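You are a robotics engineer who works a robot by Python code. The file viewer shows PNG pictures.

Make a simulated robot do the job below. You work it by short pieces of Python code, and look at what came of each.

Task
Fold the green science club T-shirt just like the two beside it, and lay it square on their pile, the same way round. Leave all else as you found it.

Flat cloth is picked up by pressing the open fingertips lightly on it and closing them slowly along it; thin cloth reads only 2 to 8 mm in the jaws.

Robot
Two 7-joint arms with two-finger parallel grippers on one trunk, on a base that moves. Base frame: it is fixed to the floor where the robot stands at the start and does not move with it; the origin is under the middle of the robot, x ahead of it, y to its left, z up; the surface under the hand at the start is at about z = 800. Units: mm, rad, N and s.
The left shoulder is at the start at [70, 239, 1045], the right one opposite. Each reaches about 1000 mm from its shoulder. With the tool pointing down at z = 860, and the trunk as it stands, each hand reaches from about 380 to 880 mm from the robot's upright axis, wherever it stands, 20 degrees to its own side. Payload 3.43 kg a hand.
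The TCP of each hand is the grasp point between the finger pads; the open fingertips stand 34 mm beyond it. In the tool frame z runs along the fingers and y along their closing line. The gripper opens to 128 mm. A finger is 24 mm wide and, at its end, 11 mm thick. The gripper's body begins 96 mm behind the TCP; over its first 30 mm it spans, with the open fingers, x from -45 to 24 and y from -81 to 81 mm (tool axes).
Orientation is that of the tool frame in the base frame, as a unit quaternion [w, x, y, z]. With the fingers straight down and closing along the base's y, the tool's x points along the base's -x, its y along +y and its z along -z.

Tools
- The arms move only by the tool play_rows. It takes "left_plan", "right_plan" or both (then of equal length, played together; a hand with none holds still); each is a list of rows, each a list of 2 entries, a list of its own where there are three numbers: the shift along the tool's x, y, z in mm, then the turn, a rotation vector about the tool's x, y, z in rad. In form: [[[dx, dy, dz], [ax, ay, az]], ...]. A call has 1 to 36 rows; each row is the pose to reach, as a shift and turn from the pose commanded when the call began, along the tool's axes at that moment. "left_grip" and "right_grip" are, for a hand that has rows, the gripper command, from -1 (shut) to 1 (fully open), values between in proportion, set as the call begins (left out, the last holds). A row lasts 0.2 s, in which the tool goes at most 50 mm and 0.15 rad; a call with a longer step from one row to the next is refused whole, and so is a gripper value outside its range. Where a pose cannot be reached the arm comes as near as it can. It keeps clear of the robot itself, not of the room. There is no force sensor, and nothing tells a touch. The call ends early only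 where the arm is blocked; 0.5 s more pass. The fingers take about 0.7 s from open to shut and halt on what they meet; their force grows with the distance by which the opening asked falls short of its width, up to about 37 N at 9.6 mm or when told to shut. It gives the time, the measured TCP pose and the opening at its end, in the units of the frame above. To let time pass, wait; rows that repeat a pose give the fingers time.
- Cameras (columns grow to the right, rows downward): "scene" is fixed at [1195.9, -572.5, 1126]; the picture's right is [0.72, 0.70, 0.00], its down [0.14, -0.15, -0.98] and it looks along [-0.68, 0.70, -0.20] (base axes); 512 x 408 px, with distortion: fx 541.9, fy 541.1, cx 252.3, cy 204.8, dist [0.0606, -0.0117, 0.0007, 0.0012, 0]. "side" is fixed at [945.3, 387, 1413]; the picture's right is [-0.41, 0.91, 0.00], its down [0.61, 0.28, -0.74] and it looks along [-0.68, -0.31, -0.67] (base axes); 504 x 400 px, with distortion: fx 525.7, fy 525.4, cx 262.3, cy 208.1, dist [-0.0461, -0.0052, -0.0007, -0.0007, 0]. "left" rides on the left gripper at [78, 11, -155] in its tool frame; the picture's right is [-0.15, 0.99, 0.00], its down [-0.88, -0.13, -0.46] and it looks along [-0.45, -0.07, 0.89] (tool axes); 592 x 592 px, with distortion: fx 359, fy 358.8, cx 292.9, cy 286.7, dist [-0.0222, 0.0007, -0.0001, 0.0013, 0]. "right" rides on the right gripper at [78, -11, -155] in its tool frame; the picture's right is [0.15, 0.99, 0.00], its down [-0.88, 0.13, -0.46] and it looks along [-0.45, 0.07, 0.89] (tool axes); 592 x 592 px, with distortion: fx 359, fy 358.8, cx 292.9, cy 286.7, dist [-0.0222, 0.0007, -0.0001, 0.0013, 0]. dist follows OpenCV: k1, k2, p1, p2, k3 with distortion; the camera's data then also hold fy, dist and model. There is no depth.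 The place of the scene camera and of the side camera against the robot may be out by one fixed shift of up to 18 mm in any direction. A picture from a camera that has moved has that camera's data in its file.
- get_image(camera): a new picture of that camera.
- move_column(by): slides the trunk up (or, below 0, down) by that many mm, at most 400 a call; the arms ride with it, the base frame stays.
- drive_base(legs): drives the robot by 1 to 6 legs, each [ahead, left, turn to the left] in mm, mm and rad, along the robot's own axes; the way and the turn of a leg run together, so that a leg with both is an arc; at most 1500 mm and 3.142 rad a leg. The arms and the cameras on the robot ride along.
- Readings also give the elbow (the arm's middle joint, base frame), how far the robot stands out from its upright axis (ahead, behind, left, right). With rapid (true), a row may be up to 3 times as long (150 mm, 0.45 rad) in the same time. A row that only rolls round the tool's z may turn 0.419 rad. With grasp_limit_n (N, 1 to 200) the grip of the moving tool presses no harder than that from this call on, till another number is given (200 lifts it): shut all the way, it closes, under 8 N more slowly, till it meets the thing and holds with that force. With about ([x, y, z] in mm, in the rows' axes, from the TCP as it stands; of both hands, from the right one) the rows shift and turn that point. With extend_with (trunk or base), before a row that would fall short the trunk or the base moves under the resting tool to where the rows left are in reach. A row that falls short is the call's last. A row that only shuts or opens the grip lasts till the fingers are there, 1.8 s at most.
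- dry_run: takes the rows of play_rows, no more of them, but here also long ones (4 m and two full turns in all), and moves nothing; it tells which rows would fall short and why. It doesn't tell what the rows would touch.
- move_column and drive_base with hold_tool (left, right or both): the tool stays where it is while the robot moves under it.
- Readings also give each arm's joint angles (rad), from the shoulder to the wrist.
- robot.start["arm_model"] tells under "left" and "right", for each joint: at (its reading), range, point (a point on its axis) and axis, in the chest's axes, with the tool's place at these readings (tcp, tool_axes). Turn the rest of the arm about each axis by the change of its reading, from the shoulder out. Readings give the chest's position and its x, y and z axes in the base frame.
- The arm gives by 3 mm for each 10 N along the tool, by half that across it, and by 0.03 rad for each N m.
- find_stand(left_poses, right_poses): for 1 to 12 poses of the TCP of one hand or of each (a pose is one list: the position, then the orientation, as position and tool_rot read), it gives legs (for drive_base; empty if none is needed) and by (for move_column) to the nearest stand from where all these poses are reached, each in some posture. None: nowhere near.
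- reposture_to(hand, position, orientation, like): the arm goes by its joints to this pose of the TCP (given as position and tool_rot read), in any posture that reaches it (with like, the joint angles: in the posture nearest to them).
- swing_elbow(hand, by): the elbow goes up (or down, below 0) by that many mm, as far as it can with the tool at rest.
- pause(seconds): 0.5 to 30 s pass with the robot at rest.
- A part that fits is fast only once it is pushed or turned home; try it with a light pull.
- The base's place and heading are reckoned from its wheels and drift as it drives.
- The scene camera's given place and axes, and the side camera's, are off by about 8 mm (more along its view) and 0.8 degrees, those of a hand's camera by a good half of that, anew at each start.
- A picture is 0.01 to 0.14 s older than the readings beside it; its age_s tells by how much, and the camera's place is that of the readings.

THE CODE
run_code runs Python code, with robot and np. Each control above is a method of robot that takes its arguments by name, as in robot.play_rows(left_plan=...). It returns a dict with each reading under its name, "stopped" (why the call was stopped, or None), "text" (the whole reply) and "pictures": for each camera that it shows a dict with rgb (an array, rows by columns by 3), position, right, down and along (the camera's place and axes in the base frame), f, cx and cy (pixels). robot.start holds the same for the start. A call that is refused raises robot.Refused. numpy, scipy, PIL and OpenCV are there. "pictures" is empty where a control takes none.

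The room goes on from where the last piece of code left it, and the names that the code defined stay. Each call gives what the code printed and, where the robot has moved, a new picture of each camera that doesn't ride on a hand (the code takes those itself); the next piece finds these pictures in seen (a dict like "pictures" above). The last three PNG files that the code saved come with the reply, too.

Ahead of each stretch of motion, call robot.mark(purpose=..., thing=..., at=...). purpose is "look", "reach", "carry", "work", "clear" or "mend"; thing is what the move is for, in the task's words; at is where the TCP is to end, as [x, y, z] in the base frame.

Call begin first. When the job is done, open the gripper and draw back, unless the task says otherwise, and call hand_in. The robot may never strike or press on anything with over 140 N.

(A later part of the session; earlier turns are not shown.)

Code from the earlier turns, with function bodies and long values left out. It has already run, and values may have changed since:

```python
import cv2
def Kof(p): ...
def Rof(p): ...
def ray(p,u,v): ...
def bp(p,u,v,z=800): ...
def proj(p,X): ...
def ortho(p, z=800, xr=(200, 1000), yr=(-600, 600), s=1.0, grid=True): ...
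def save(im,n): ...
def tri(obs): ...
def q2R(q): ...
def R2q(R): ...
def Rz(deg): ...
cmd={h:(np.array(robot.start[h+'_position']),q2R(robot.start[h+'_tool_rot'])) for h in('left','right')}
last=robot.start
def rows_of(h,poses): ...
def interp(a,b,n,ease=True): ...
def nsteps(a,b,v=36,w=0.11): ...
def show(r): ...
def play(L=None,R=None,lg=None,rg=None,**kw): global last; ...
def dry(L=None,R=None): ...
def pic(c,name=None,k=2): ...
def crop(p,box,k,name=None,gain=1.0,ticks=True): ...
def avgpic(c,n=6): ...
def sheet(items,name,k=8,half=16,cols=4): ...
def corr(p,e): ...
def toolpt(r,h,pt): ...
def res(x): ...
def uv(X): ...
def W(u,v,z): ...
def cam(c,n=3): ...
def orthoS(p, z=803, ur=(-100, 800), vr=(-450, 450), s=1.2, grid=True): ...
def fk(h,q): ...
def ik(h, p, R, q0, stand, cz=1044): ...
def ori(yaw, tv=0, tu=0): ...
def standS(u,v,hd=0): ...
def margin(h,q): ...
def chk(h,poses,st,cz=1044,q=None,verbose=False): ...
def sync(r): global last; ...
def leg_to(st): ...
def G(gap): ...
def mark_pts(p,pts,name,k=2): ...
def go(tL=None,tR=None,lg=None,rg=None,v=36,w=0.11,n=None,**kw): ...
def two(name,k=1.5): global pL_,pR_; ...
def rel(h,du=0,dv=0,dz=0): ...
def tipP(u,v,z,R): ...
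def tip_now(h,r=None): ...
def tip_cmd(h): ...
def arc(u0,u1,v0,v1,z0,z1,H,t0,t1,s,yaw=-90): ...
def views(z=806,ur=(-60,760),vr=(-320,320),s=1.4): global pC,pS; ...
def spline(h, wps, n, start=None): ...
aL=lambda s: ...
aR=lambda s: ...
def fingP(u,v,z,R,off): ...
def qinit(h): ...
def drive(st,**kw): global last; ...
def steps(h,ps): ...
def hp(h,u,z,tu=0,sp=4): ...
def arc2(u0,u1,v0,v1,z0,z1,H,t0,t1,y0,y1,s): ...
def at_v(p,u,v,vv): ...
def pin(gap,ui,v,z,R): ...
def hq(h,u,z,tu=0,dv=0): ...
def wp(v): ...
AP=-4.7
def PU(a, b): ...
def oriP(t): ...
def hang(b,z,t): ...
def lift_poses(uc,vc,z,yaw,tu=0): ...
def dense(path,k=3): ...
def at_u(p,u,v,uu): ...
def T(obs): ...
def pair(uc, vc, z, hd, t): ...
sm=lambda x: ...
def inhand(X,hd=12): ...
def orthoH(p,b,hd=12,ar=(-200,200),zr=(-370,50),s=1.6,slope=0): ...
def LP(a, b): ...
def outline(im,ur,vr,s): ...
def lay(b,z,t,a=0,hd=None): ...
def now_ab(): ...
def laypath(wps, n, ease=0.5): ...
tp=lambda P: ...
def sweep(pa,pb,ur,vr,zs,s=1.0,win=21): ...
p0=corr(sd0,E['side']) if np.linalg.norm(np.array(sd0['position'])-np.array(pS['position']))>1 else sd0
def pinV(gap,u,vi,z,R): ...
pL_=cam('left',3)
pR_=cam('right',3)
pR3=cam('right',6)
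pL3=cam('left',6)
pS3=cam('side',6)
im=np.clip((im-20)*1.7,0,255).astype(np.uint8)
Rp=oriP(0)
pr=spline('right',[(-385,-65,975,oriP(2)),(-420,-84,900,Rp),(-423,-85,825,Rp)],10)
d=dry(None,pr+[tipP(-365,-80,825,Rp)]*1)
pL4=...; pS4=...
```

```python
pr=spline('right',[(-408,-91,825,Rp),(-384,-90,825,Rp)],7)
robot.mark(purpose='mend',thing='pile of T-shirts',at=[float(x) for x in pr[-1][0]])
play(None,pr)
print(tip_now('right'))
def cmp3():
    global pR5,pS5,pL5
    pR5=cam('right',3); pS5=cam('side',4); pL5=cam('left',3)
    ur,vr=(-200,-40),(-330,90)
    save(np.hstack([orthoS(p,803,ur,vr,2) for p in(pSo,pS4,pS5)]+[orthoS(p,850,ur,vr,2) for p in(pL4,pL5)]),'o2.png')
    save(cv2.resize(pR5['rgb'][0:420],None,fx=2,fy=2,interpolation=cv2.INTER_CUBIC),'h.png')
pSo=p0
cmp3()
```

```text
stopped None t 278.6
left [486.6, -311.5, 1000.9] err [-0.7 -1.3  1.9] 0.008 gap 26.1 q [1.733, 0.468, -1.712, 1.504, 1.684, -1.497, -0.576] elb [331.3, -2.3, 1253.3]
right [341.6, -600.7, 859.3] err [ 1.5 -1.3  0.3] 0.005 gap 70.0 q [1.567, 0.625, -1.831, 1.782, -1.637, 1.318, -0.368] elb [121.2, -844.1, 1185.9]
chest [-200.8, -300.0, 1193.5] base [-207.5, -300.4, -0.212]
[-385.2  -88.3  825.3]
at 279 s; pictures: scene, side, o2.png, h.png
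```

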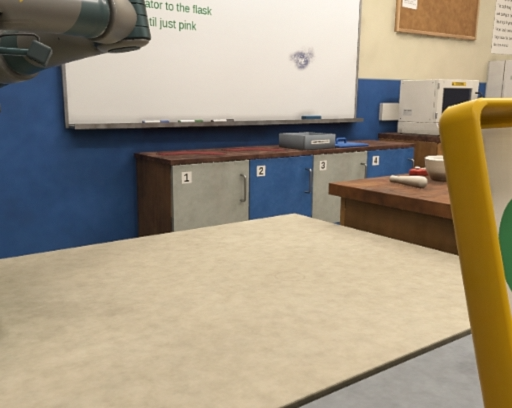

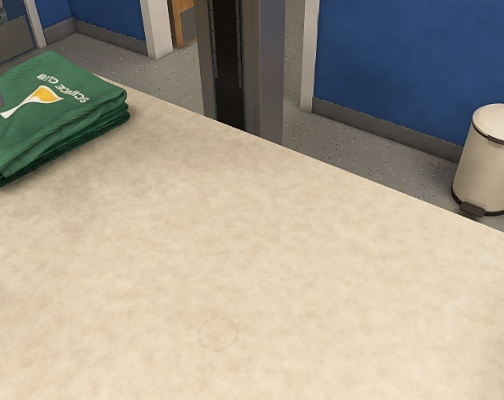

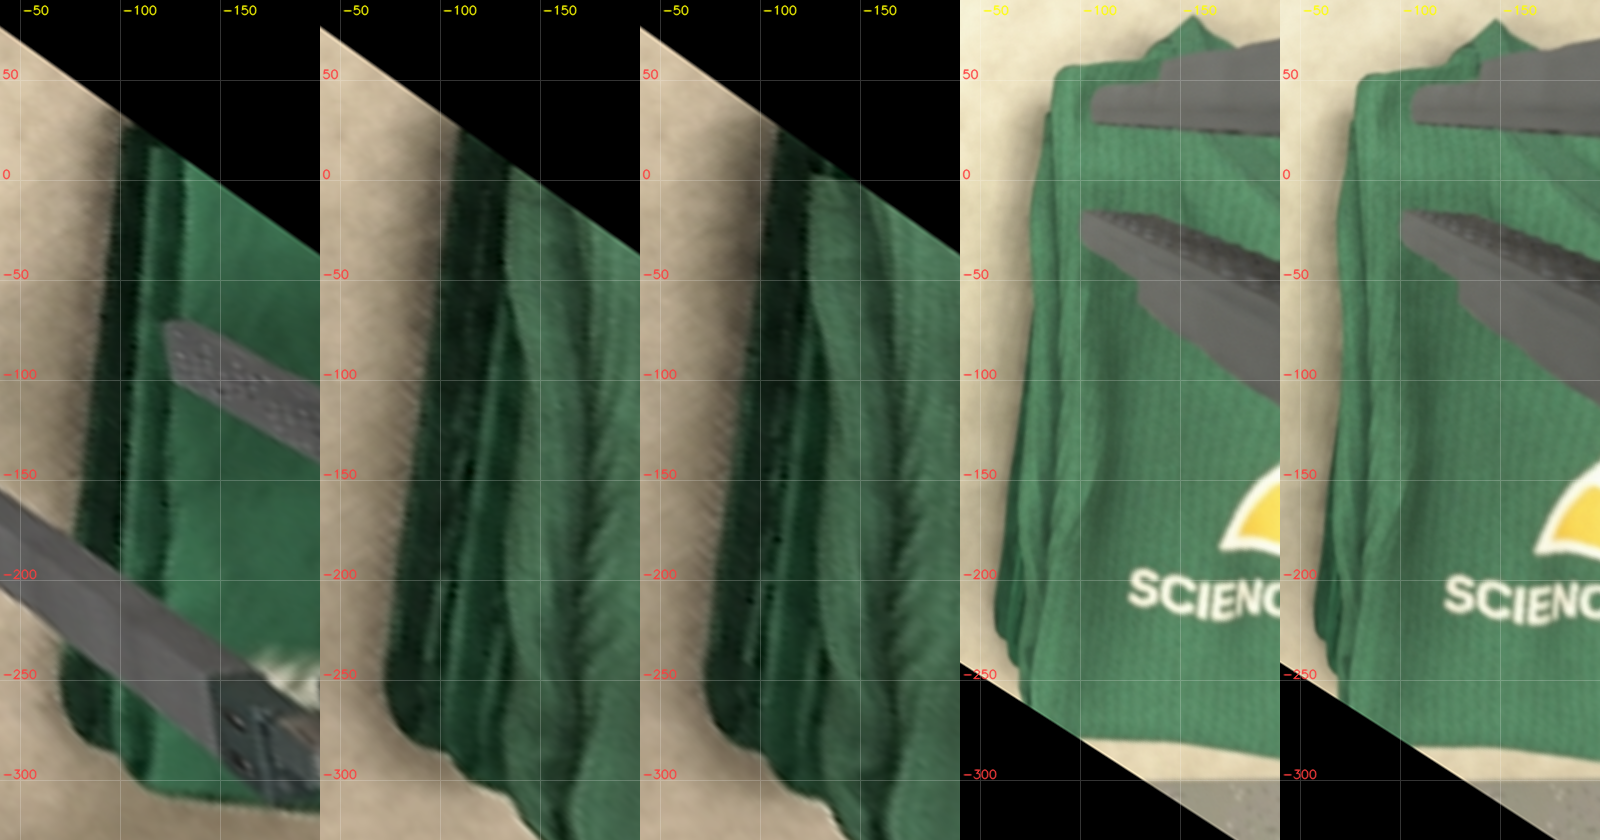

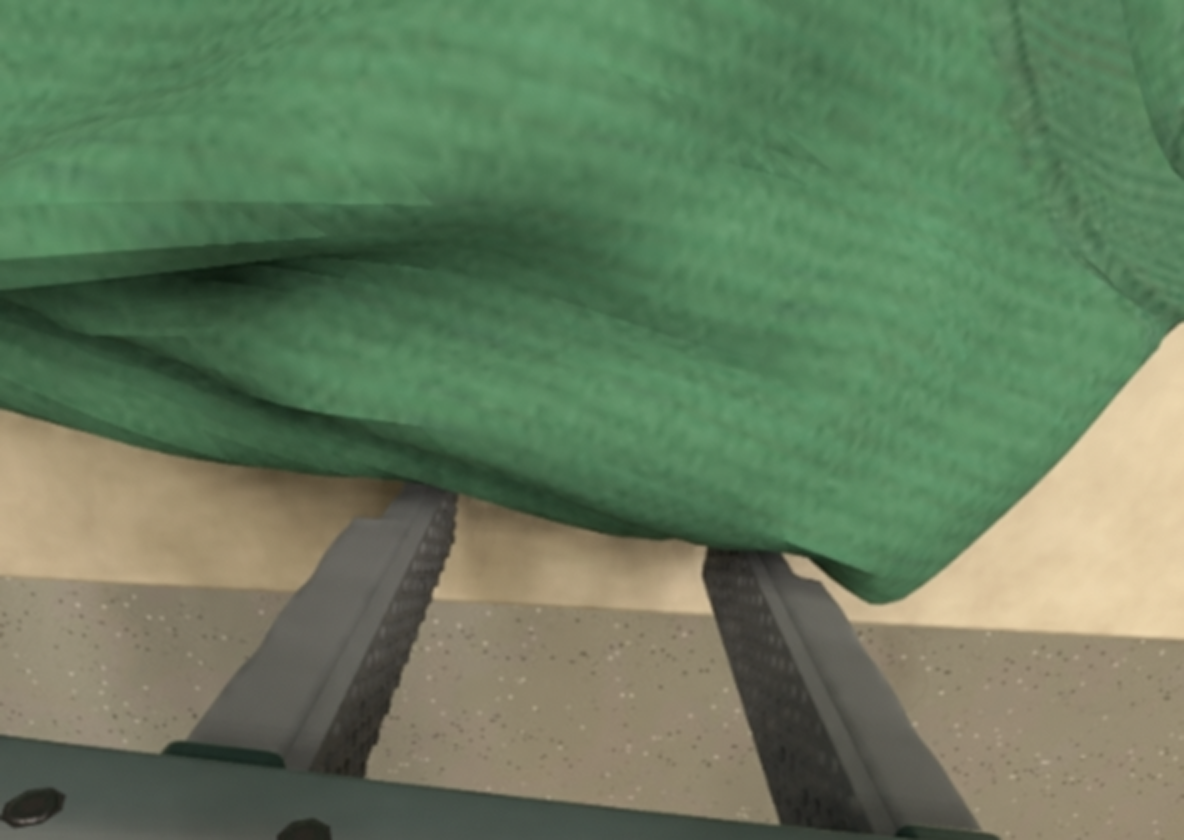

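```python
pr=interp(cmd['right'],tipP(-374.5,-88.5,825,Rp),3)
robot.mark(purpose='mend',thing='pile of T-shirts',at=[float(x) for x in pr[-1][0]])
play(None,pr)
print(tip_now('right'))
cmp3()
```

```text
stopped None t 279.7
left [486.6, -311.4, 1000.8] err [-0.7 -1.2  1.8] 0.008 gap 26.1 q [1.733, 0.468, -1.712, 1.504, 1.684, -1.497, -0.576] elb [331.3, -2.3, 1253.3]
right [345.1, -592.0, 859.7] err [ 1.9 -1.7  0.7] 0.005 gap 70.0 q [1.566, 0.604, -1.827, 1.773, -1.635, 1.321, -0.358] elb [127.3, -838.1, 1185.5]
chest [-200.8, -300.0, 1193.5] base [-207.5, -300.3, -0.212]
[-376.   -86.2  825.7]
at 280 s; pictures: scene, side, o2.png, h.png
```

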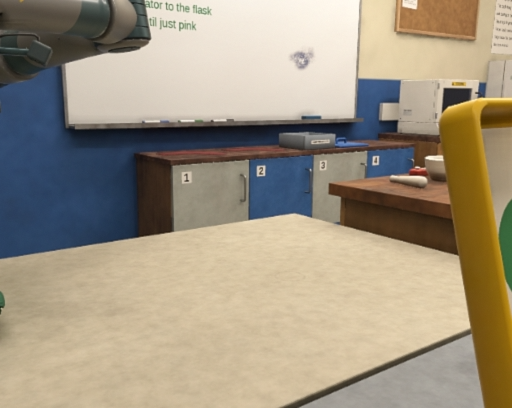

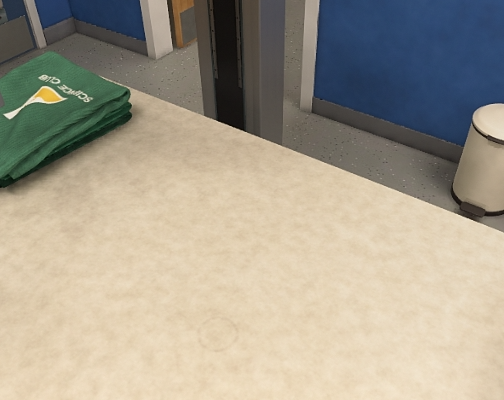

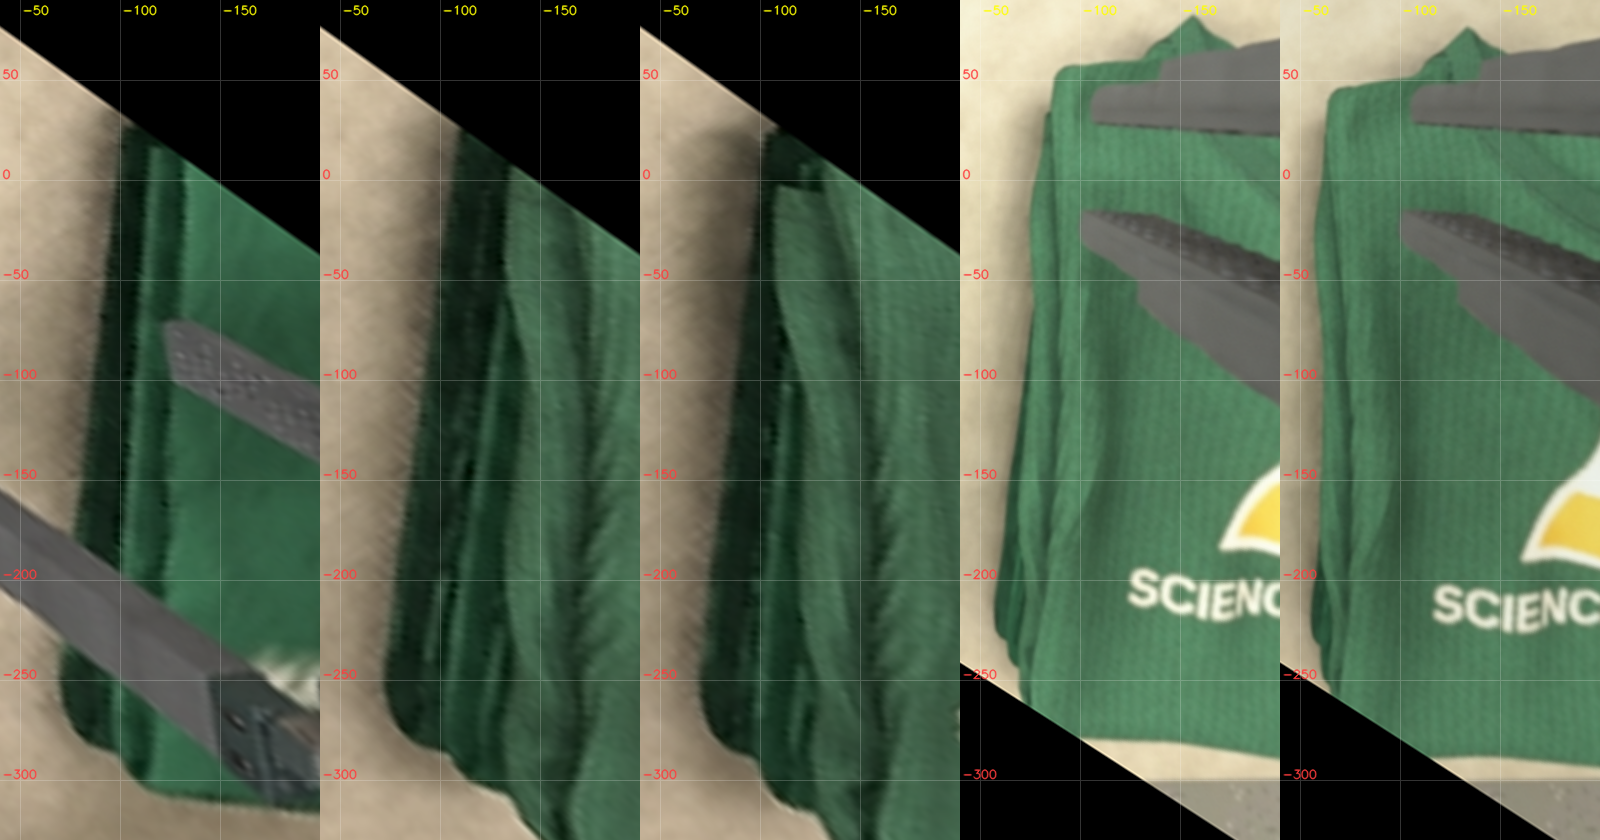

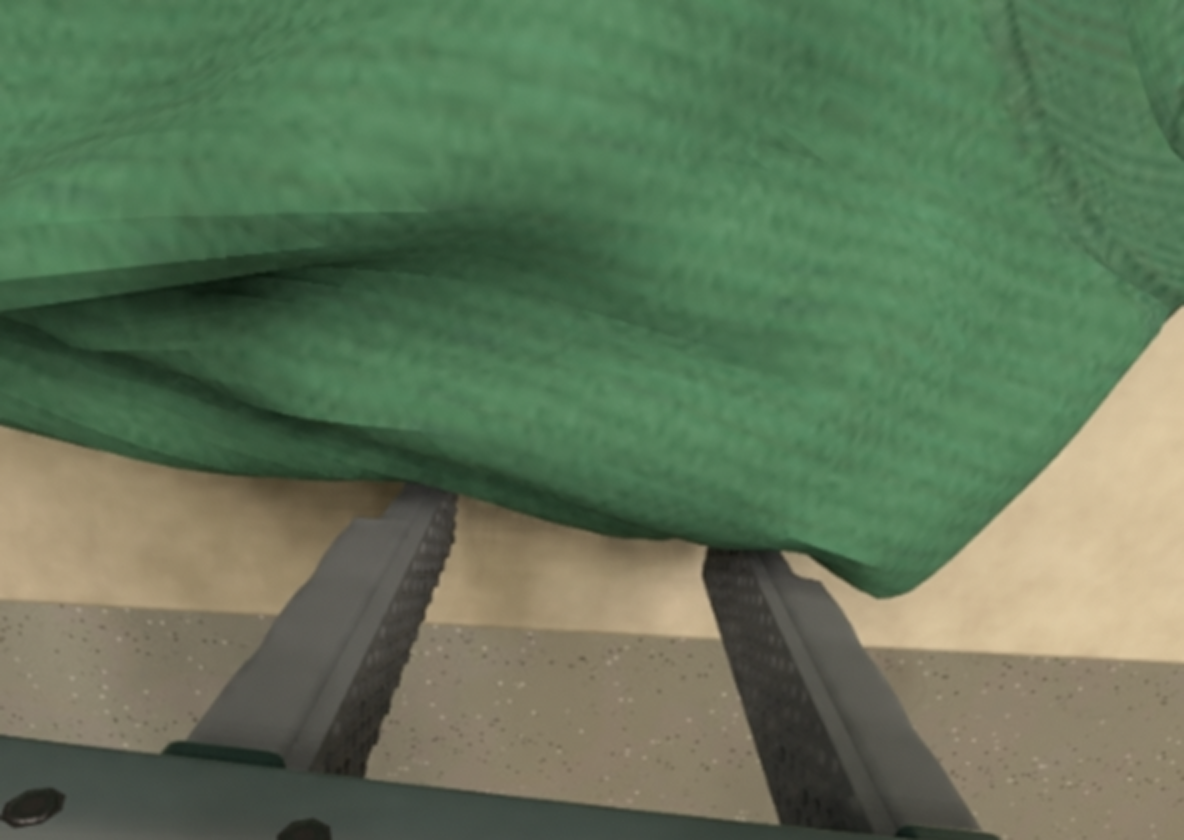

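```python
pl=spline('left',[(-48,-22,915,oriP(1)),(-38,-29,870,Rp),(-38,-30,842,Rp)],6)
print(steps('left',pl)); d=dry(pl+[tipP(-82,-33,842,Rp)],None)
if 'every row' in d['text']:
    robot.mark(purpose='reach',thing='left edge of the green T-shirt',at=[float(x) for x in pl[-1][0]])
    play(pl,None,G(70))
    pLa=cam('left',3)
    pl=interp(cmd['left'],tipP(-76,-33,841.5,Rp),6)
    robot.mark(purpose='work',thing='left edge of the green T-shirt',at=[float(x) for x in pl[-1][0]])
    play(pl,None)
    print(tip_now('left'),tip_now('right'))
    pLb=cam('left',3); pS6=cam('side',4); pR6=cam('right',3)
    save(np.hstack([cv2.resize(p['rgb'][180:440,0:520],None,fx=1.8,fy=1.8,interpolation=cv2.INTER_CUBIC) for p in(pLa,pLb)]),'h.png')
    save(np.hstack([cv2.resize(p['rgb'][40:200,0:150],None,fx=5,fy=5,interpolation=cv2.INTER_CUBIC) for p in(pS5,pS6)]),'s.png')
```

```text
(np.float64(28.3), 0.01)
every row is in reach
stopped None t 281.4
left [452.5, -268.6, 878.1] err [-2.5 -1.1  2.1] 0.006 gap 70.3 q [1.585, 0.565, -1.805, 1.648, 1.555, -1.344, -0.517] elb [325.2, 38.5, 1191.7]
right [345.2, -591.6, 859.6] err [ 2.  -1.3  0.6] 0.005 gap 70.0 q [1.564, 0.604, -1.827, 1.773, -1.637, 1.319, -0.358] elb [127.3, -838.1, 1185.5]
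chest [-201.0, -300.4, 1195.1] base [-207.5, -300.3, -0.212]
stopped None t 283.0
left [443.7, -303.4, 879.5] err [-2.2  1.2  4. ] 0.008 gap 70.3 q [1.576, 0.494, -1.791, 1.628, 1.552, -1.356, -0.463] elb [331.9, 9.5, 1189.9]
right [345.1, -591.6, 859.8] err [ 1.9 -1.3  0.8] 0.005 gap 70.0 q [1.564, 0.604, -1.827, 1.773, -1.637, 1.319, -0.358] elb [127.3, -838.1, 1185.5]
chest [-201.3, -300.4, 1195.1] base [-207.5, -300.3, -0.212]
[-75.  -35.2 845.5] [-375.6  -86.3  825.8]
at 283 s; pictures: scene, side, h.png, s.png
```

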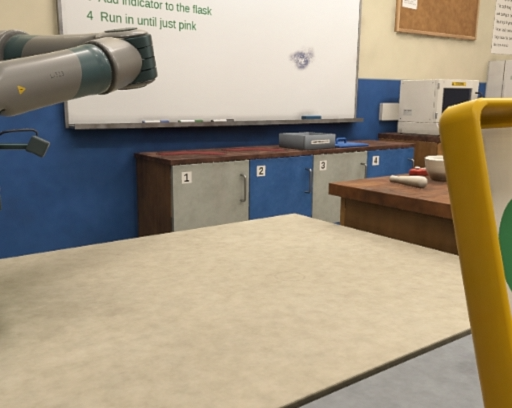

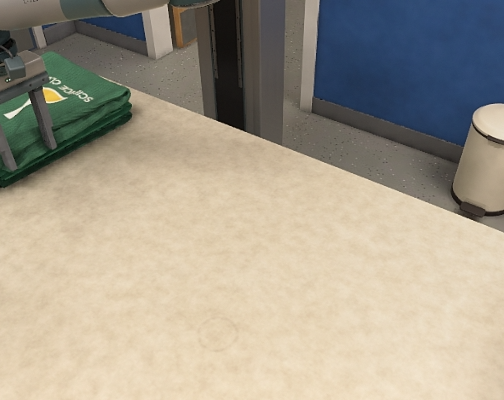

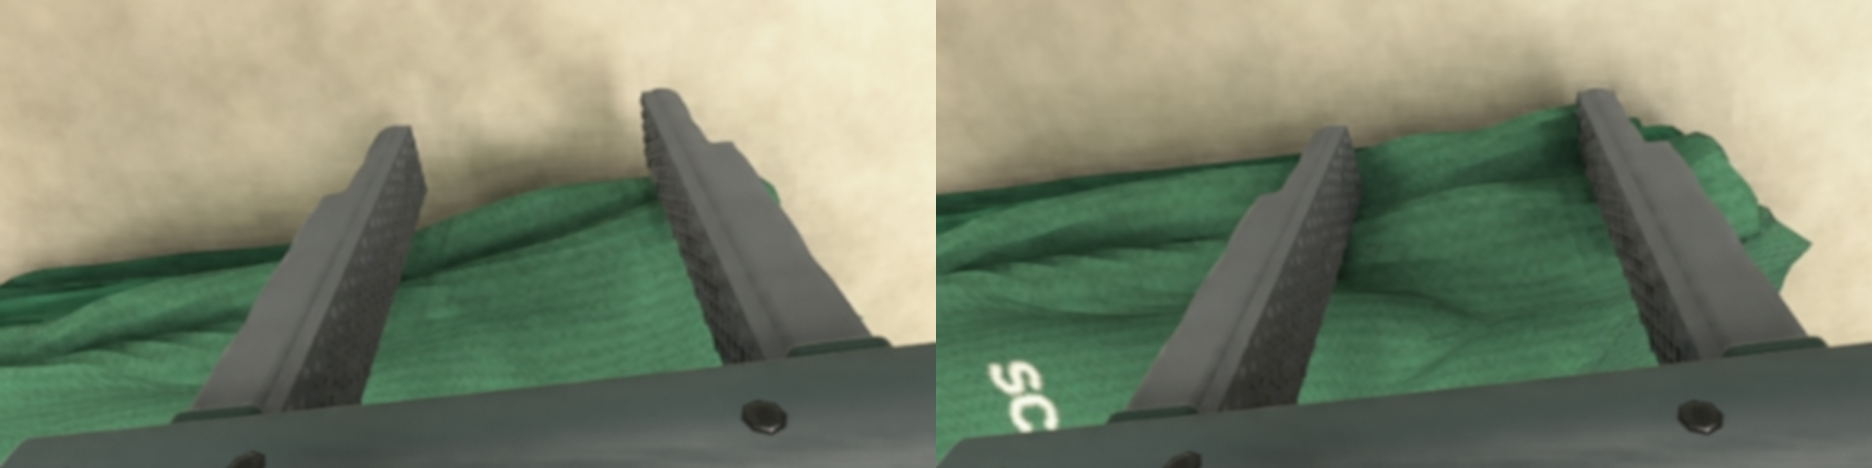

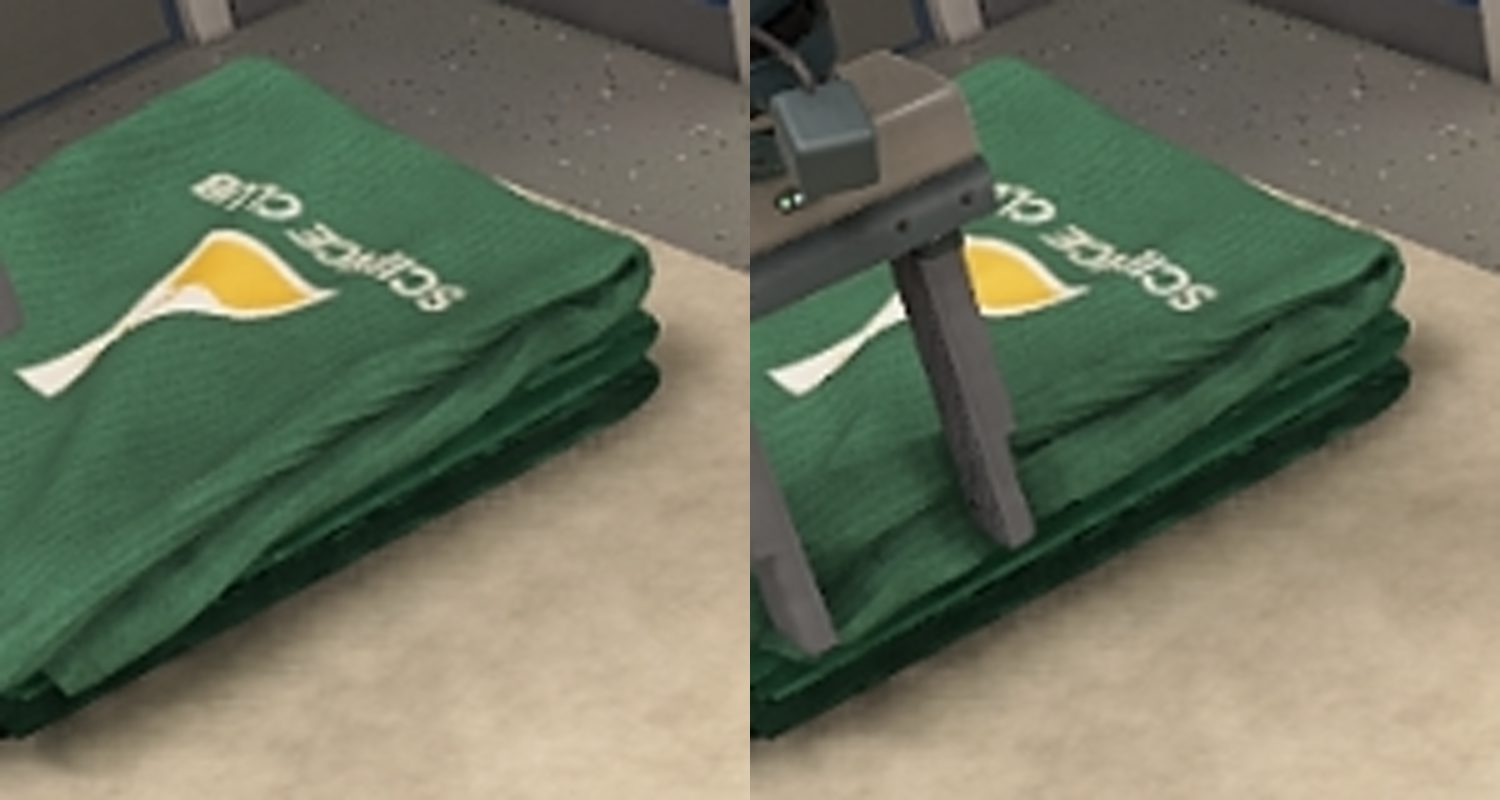

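```python
pl=interp(cmd['left'],tipP(-86,-34,843,Rp),3)
robot.mark(purpose='work',thing='left edge of the green T-shirt',at=[float(x) for x in pl[-1][0]])
play(pl,None)
print(tip_now('left'),tip_now('right'))
eL=tipP(-110,-110,1075,oriP(5)); eR=tipP(-325,-125,1075,oriP(5))
l1=[tipP(-85,-34,851,Rp),tipP(-78,-34,862,Rp),tipP(-68,-35,882,Rp)]
r1=[tipP(-386,-89,826,Rp),tipP(-402,-90,832,Rp),tipP(-414,-91,852,Rp)]
l2=spline('left',[(-70,-45,940,oriP(1)),tp(eL)],9,start=l1[-1]); r2=spline('right',[(-408,-95,925,oriP(1)),tp(eR)],9,start=r1[-1])
print(steps('left',l1+l2),steps('right',r1+r2)); d=dry(l1+l2,r1+r2)
if 'every row' in d['text']:
    robot.mark(purpose='clear',thing='folded green T-shirt on the pile',at=[float(x) for x in (eL[0]+eR[0])/2])
    play(l1+l2[:2],r1+r2[:2])
    play(l2[2:],r2[2:],1,1)
    two('h.png')
    ur,vr=(-440,-20),(-340,140)
    save(np.hstack([outline(orthoS(p,850,ur,vr,1.8),ur,vr,1.8) for p in(pL_,pR_)]),'o2.png')
    pS7=cam('side',4); save(np.hstack([cv2.resize(p['rgb'][40:200,0:150],None,fx=5,fy=5,interpolation=cv2.INTER_CUBIC) for p in(pS5,pS7)]),'s.png')
```

```text
stopped None t 284.2
left [441.6, -314.5, 878.0] err [-1.7 -0.2  1. ] 0.008 gap 70.3 q [1.574, 0.476, -1.785, 1.623, 1.55, -1.358, -0.449] elb [335.0, -1.8, 1188.8]
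right [345.1, -591.6, 859.8] err [ 1.9 -1.3  0.8] 0.005 gap 70.0 q [1.564, 0.604, -1.827, 1.773, -1.637, 1.319, -0.358] elb [127.3, -838.1, 1185.5]
chest [-201.2, -300.4, 1195.1] base [-207.5, -300.4, -0.212]
[-86.3 -35.5 844. ] [-375.6  -86.3  825.8]
(np.float64(28.8), 0.013) (np.float64(33.0), 0.014)
every row is in reach
stopped None t 285.8
left [437.3, -295.9, 955.7] err [-1.7  0.4  1.1] 0.003 gap 70.3 q [1.695, 0.534, -1.752, 1.695, 1.646, -1.431, -0.452] elb [324.6, 23.5, 1235.7]
right [332.2, -625.8, 932.2] err [-0.3  0.1  0.9] 0.005 gap 69.9 q [1.682, 0.698, -1.792, 1.841, -1.543, 1.403, -0.408] elb [99.6, -864.8, 1224.4]
chest [-200.8, -299.7, 1192.8] base [-207.5, -300.3, -0.212]
stopped None t 287.8
left [359.8, -326.1, 1110.1] err [-1.8 -1.1  1.2] 0.008 gap 128.1 q [1.932, 0.499, -1.625, 1.881, 1.815, -1.574, -0.223] elb [306.9, 16.7, 1329.7]
right [313.6, -535.4, 1110.2] err [ 1.4 -0.6  1.3] 0.004 gap 127.7 q [1.943, 0.564, -1.642, 1.909, -1.319, 1.573, -0.202] elb [115.0, -819.7, 1328.0]
chest [-201.0, -299.5, 1193.3] base [-207.5, -300.3, -0.212]
at 288 s; pictures: scene, side, h.png, o2.png, s.png
```

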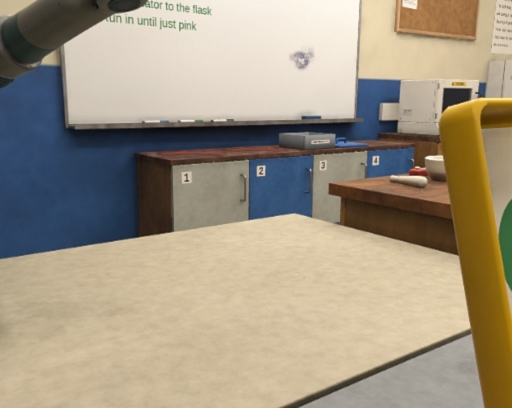

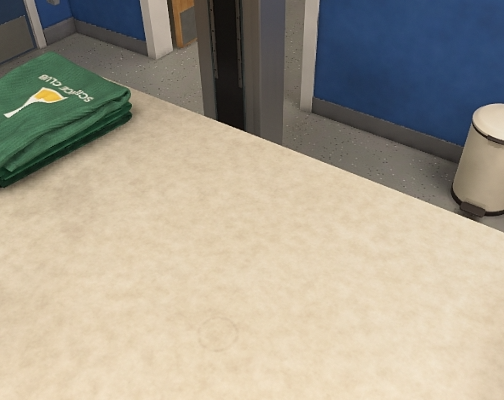

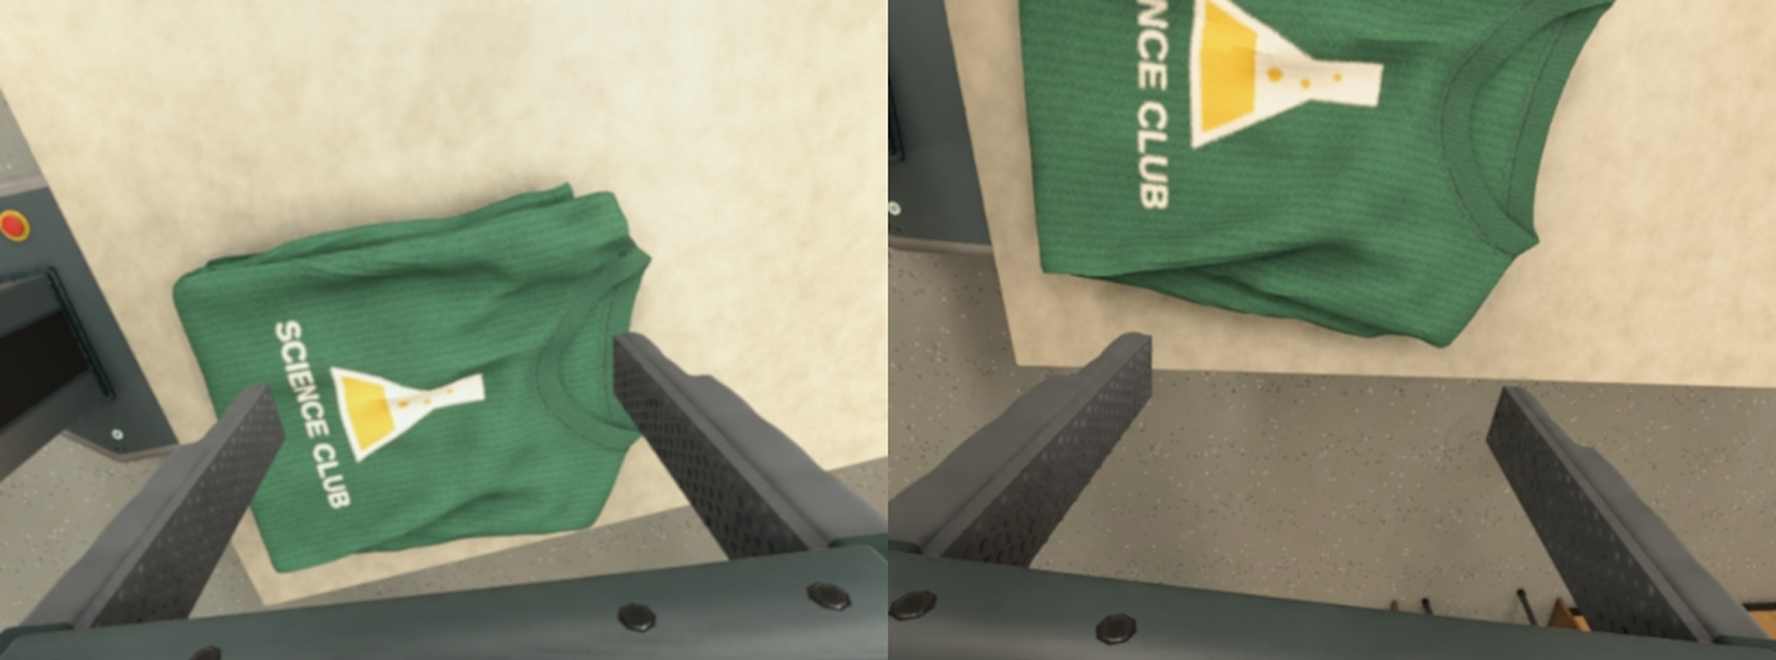

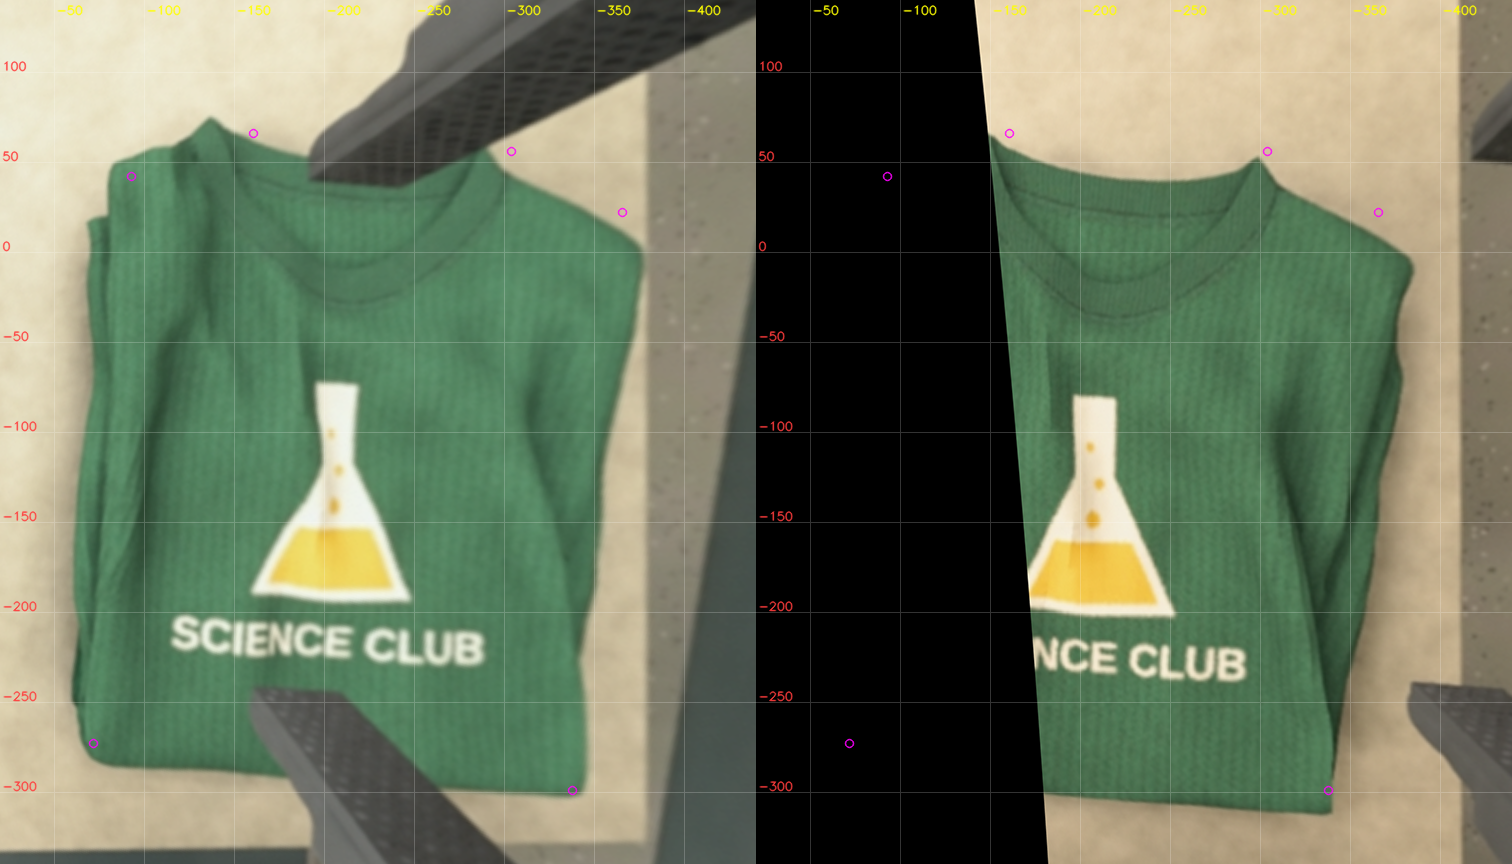

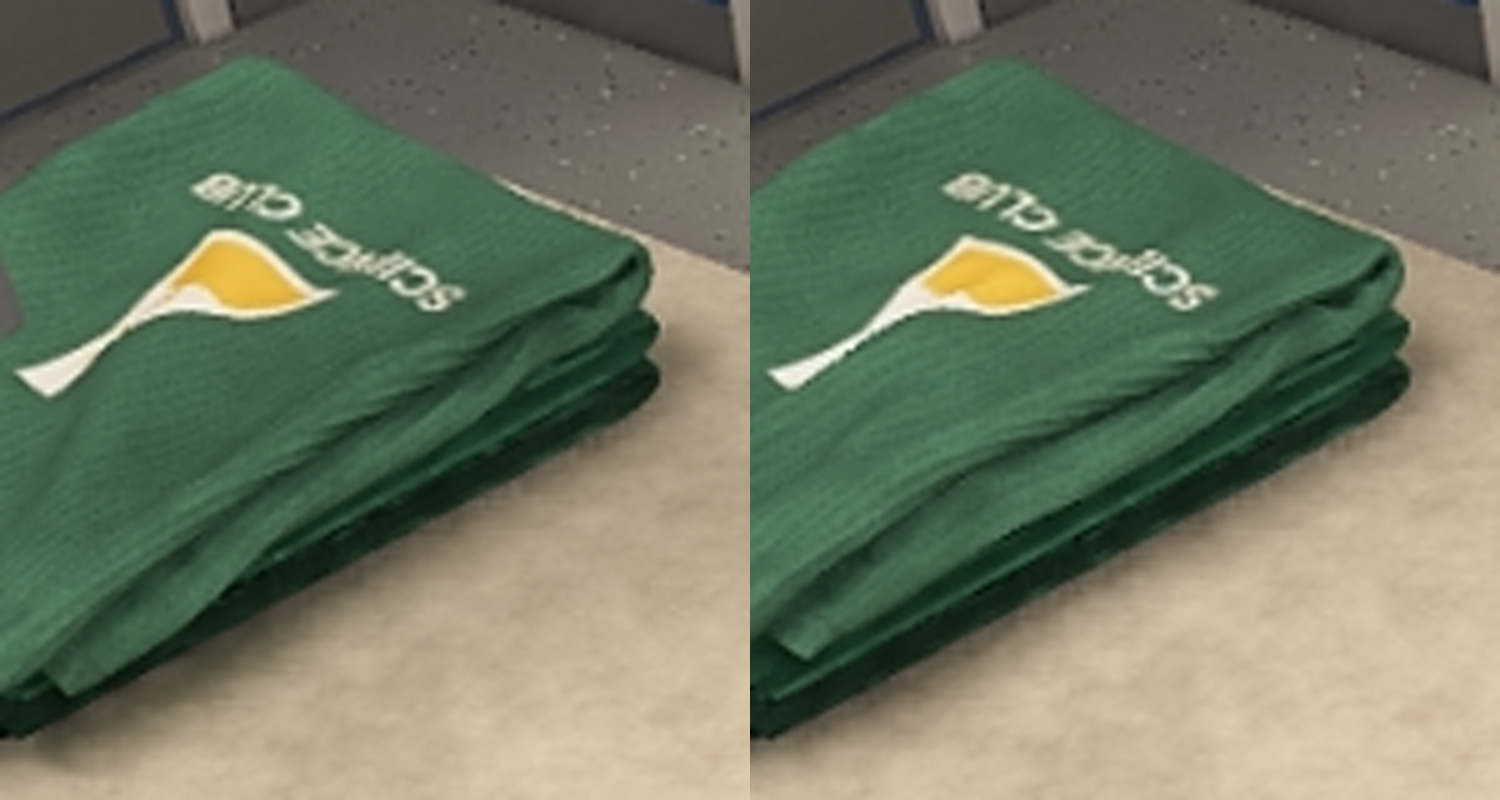

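```python
def toP(X):
    d=np.array(X[:2])-np.array([-205,-290]); h=np.radians(AP)
    return np.array([d[0]*np.cos(h)-d[1]*np.sin(h), d[0]*np.sin(h)+d[1]*np.cos(h)]).round()
print('model',[toP(p) for p in [(-72,-273),(-338,-299),(-364,22),(-304,56),(-161,66),(-93,42)]])
print('mine R cam',{k:toP(uv(bp(pR_,(x-888)/1.5,y/1.5,z))) for k,(x,y,z) in dict(nearR=(1042,272,865),shR=(1445,346,848),collarR=(1538,240,845),hemR=(1375,337,845)).items()})
print('mine L cam',{k:toP(uv(bp(pL_,x/1.5,y/1.5,z))-[7,7]) for k,(x,y,z) in dict(nearL=(176,285,858),hemL=(568,184,843),shL=(612,193,855),collarL=(651,258,848)).items()})
s0=robot.start['pictures']
save(np.vstack([np.hstack([s0['scene']['rgb'][:400],cam('scene')['rgb'][:400]])[:,:1008],np.hstack([s0['side']['rgb'],cam('side')['rgb']])]),'cmp.png')
```

```text
model [array([134.,   6.]), array([-133.,    2.]), array([-133.,  324.]), array([-70., 353.]), array([ 73., 351.]), array([139., 322.])]
mine R cam {'nearR': array([-132.,   -5.]), 'shR': array([-156.,  299.]), 'collarR': array([-65., 351.]), 'hemR': array([-156.,  241.])}
mine L cam {'nearL': array([128.,  -3.]), 'hemL': array([152., 291.]), 'shL': array([142., 319.]), 'collarL': array([ 90., 353.])}
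at 288 s; pictures: cmp.png
```

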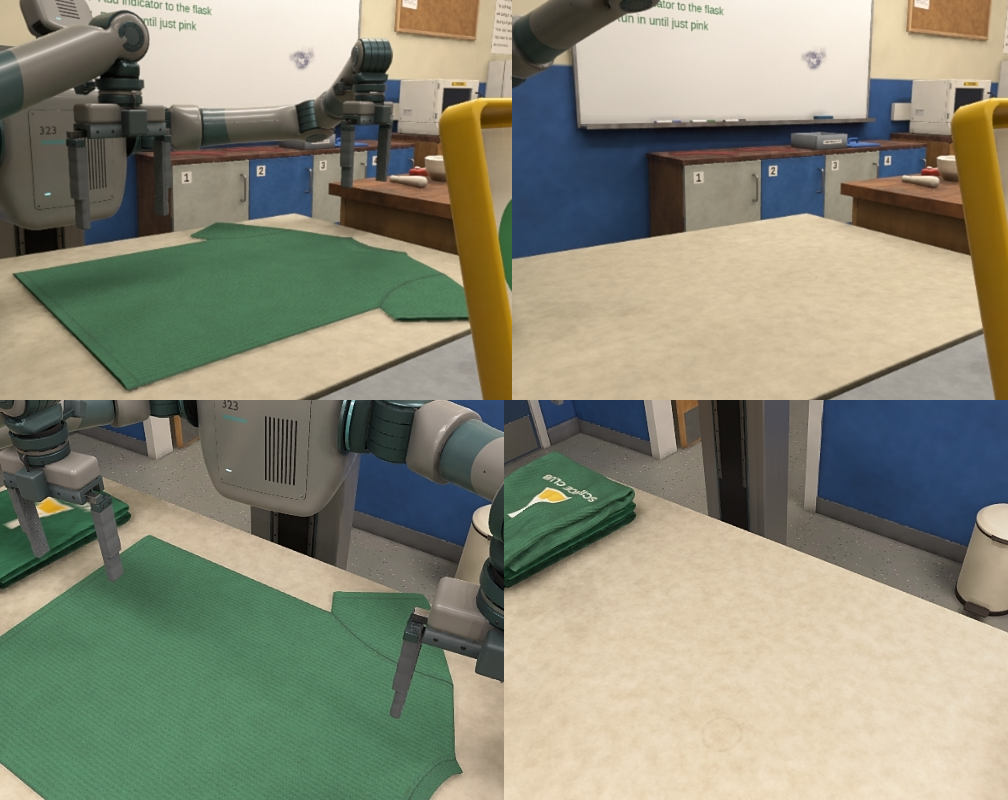

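Request:
hand_in()

```text
Handed in.
```

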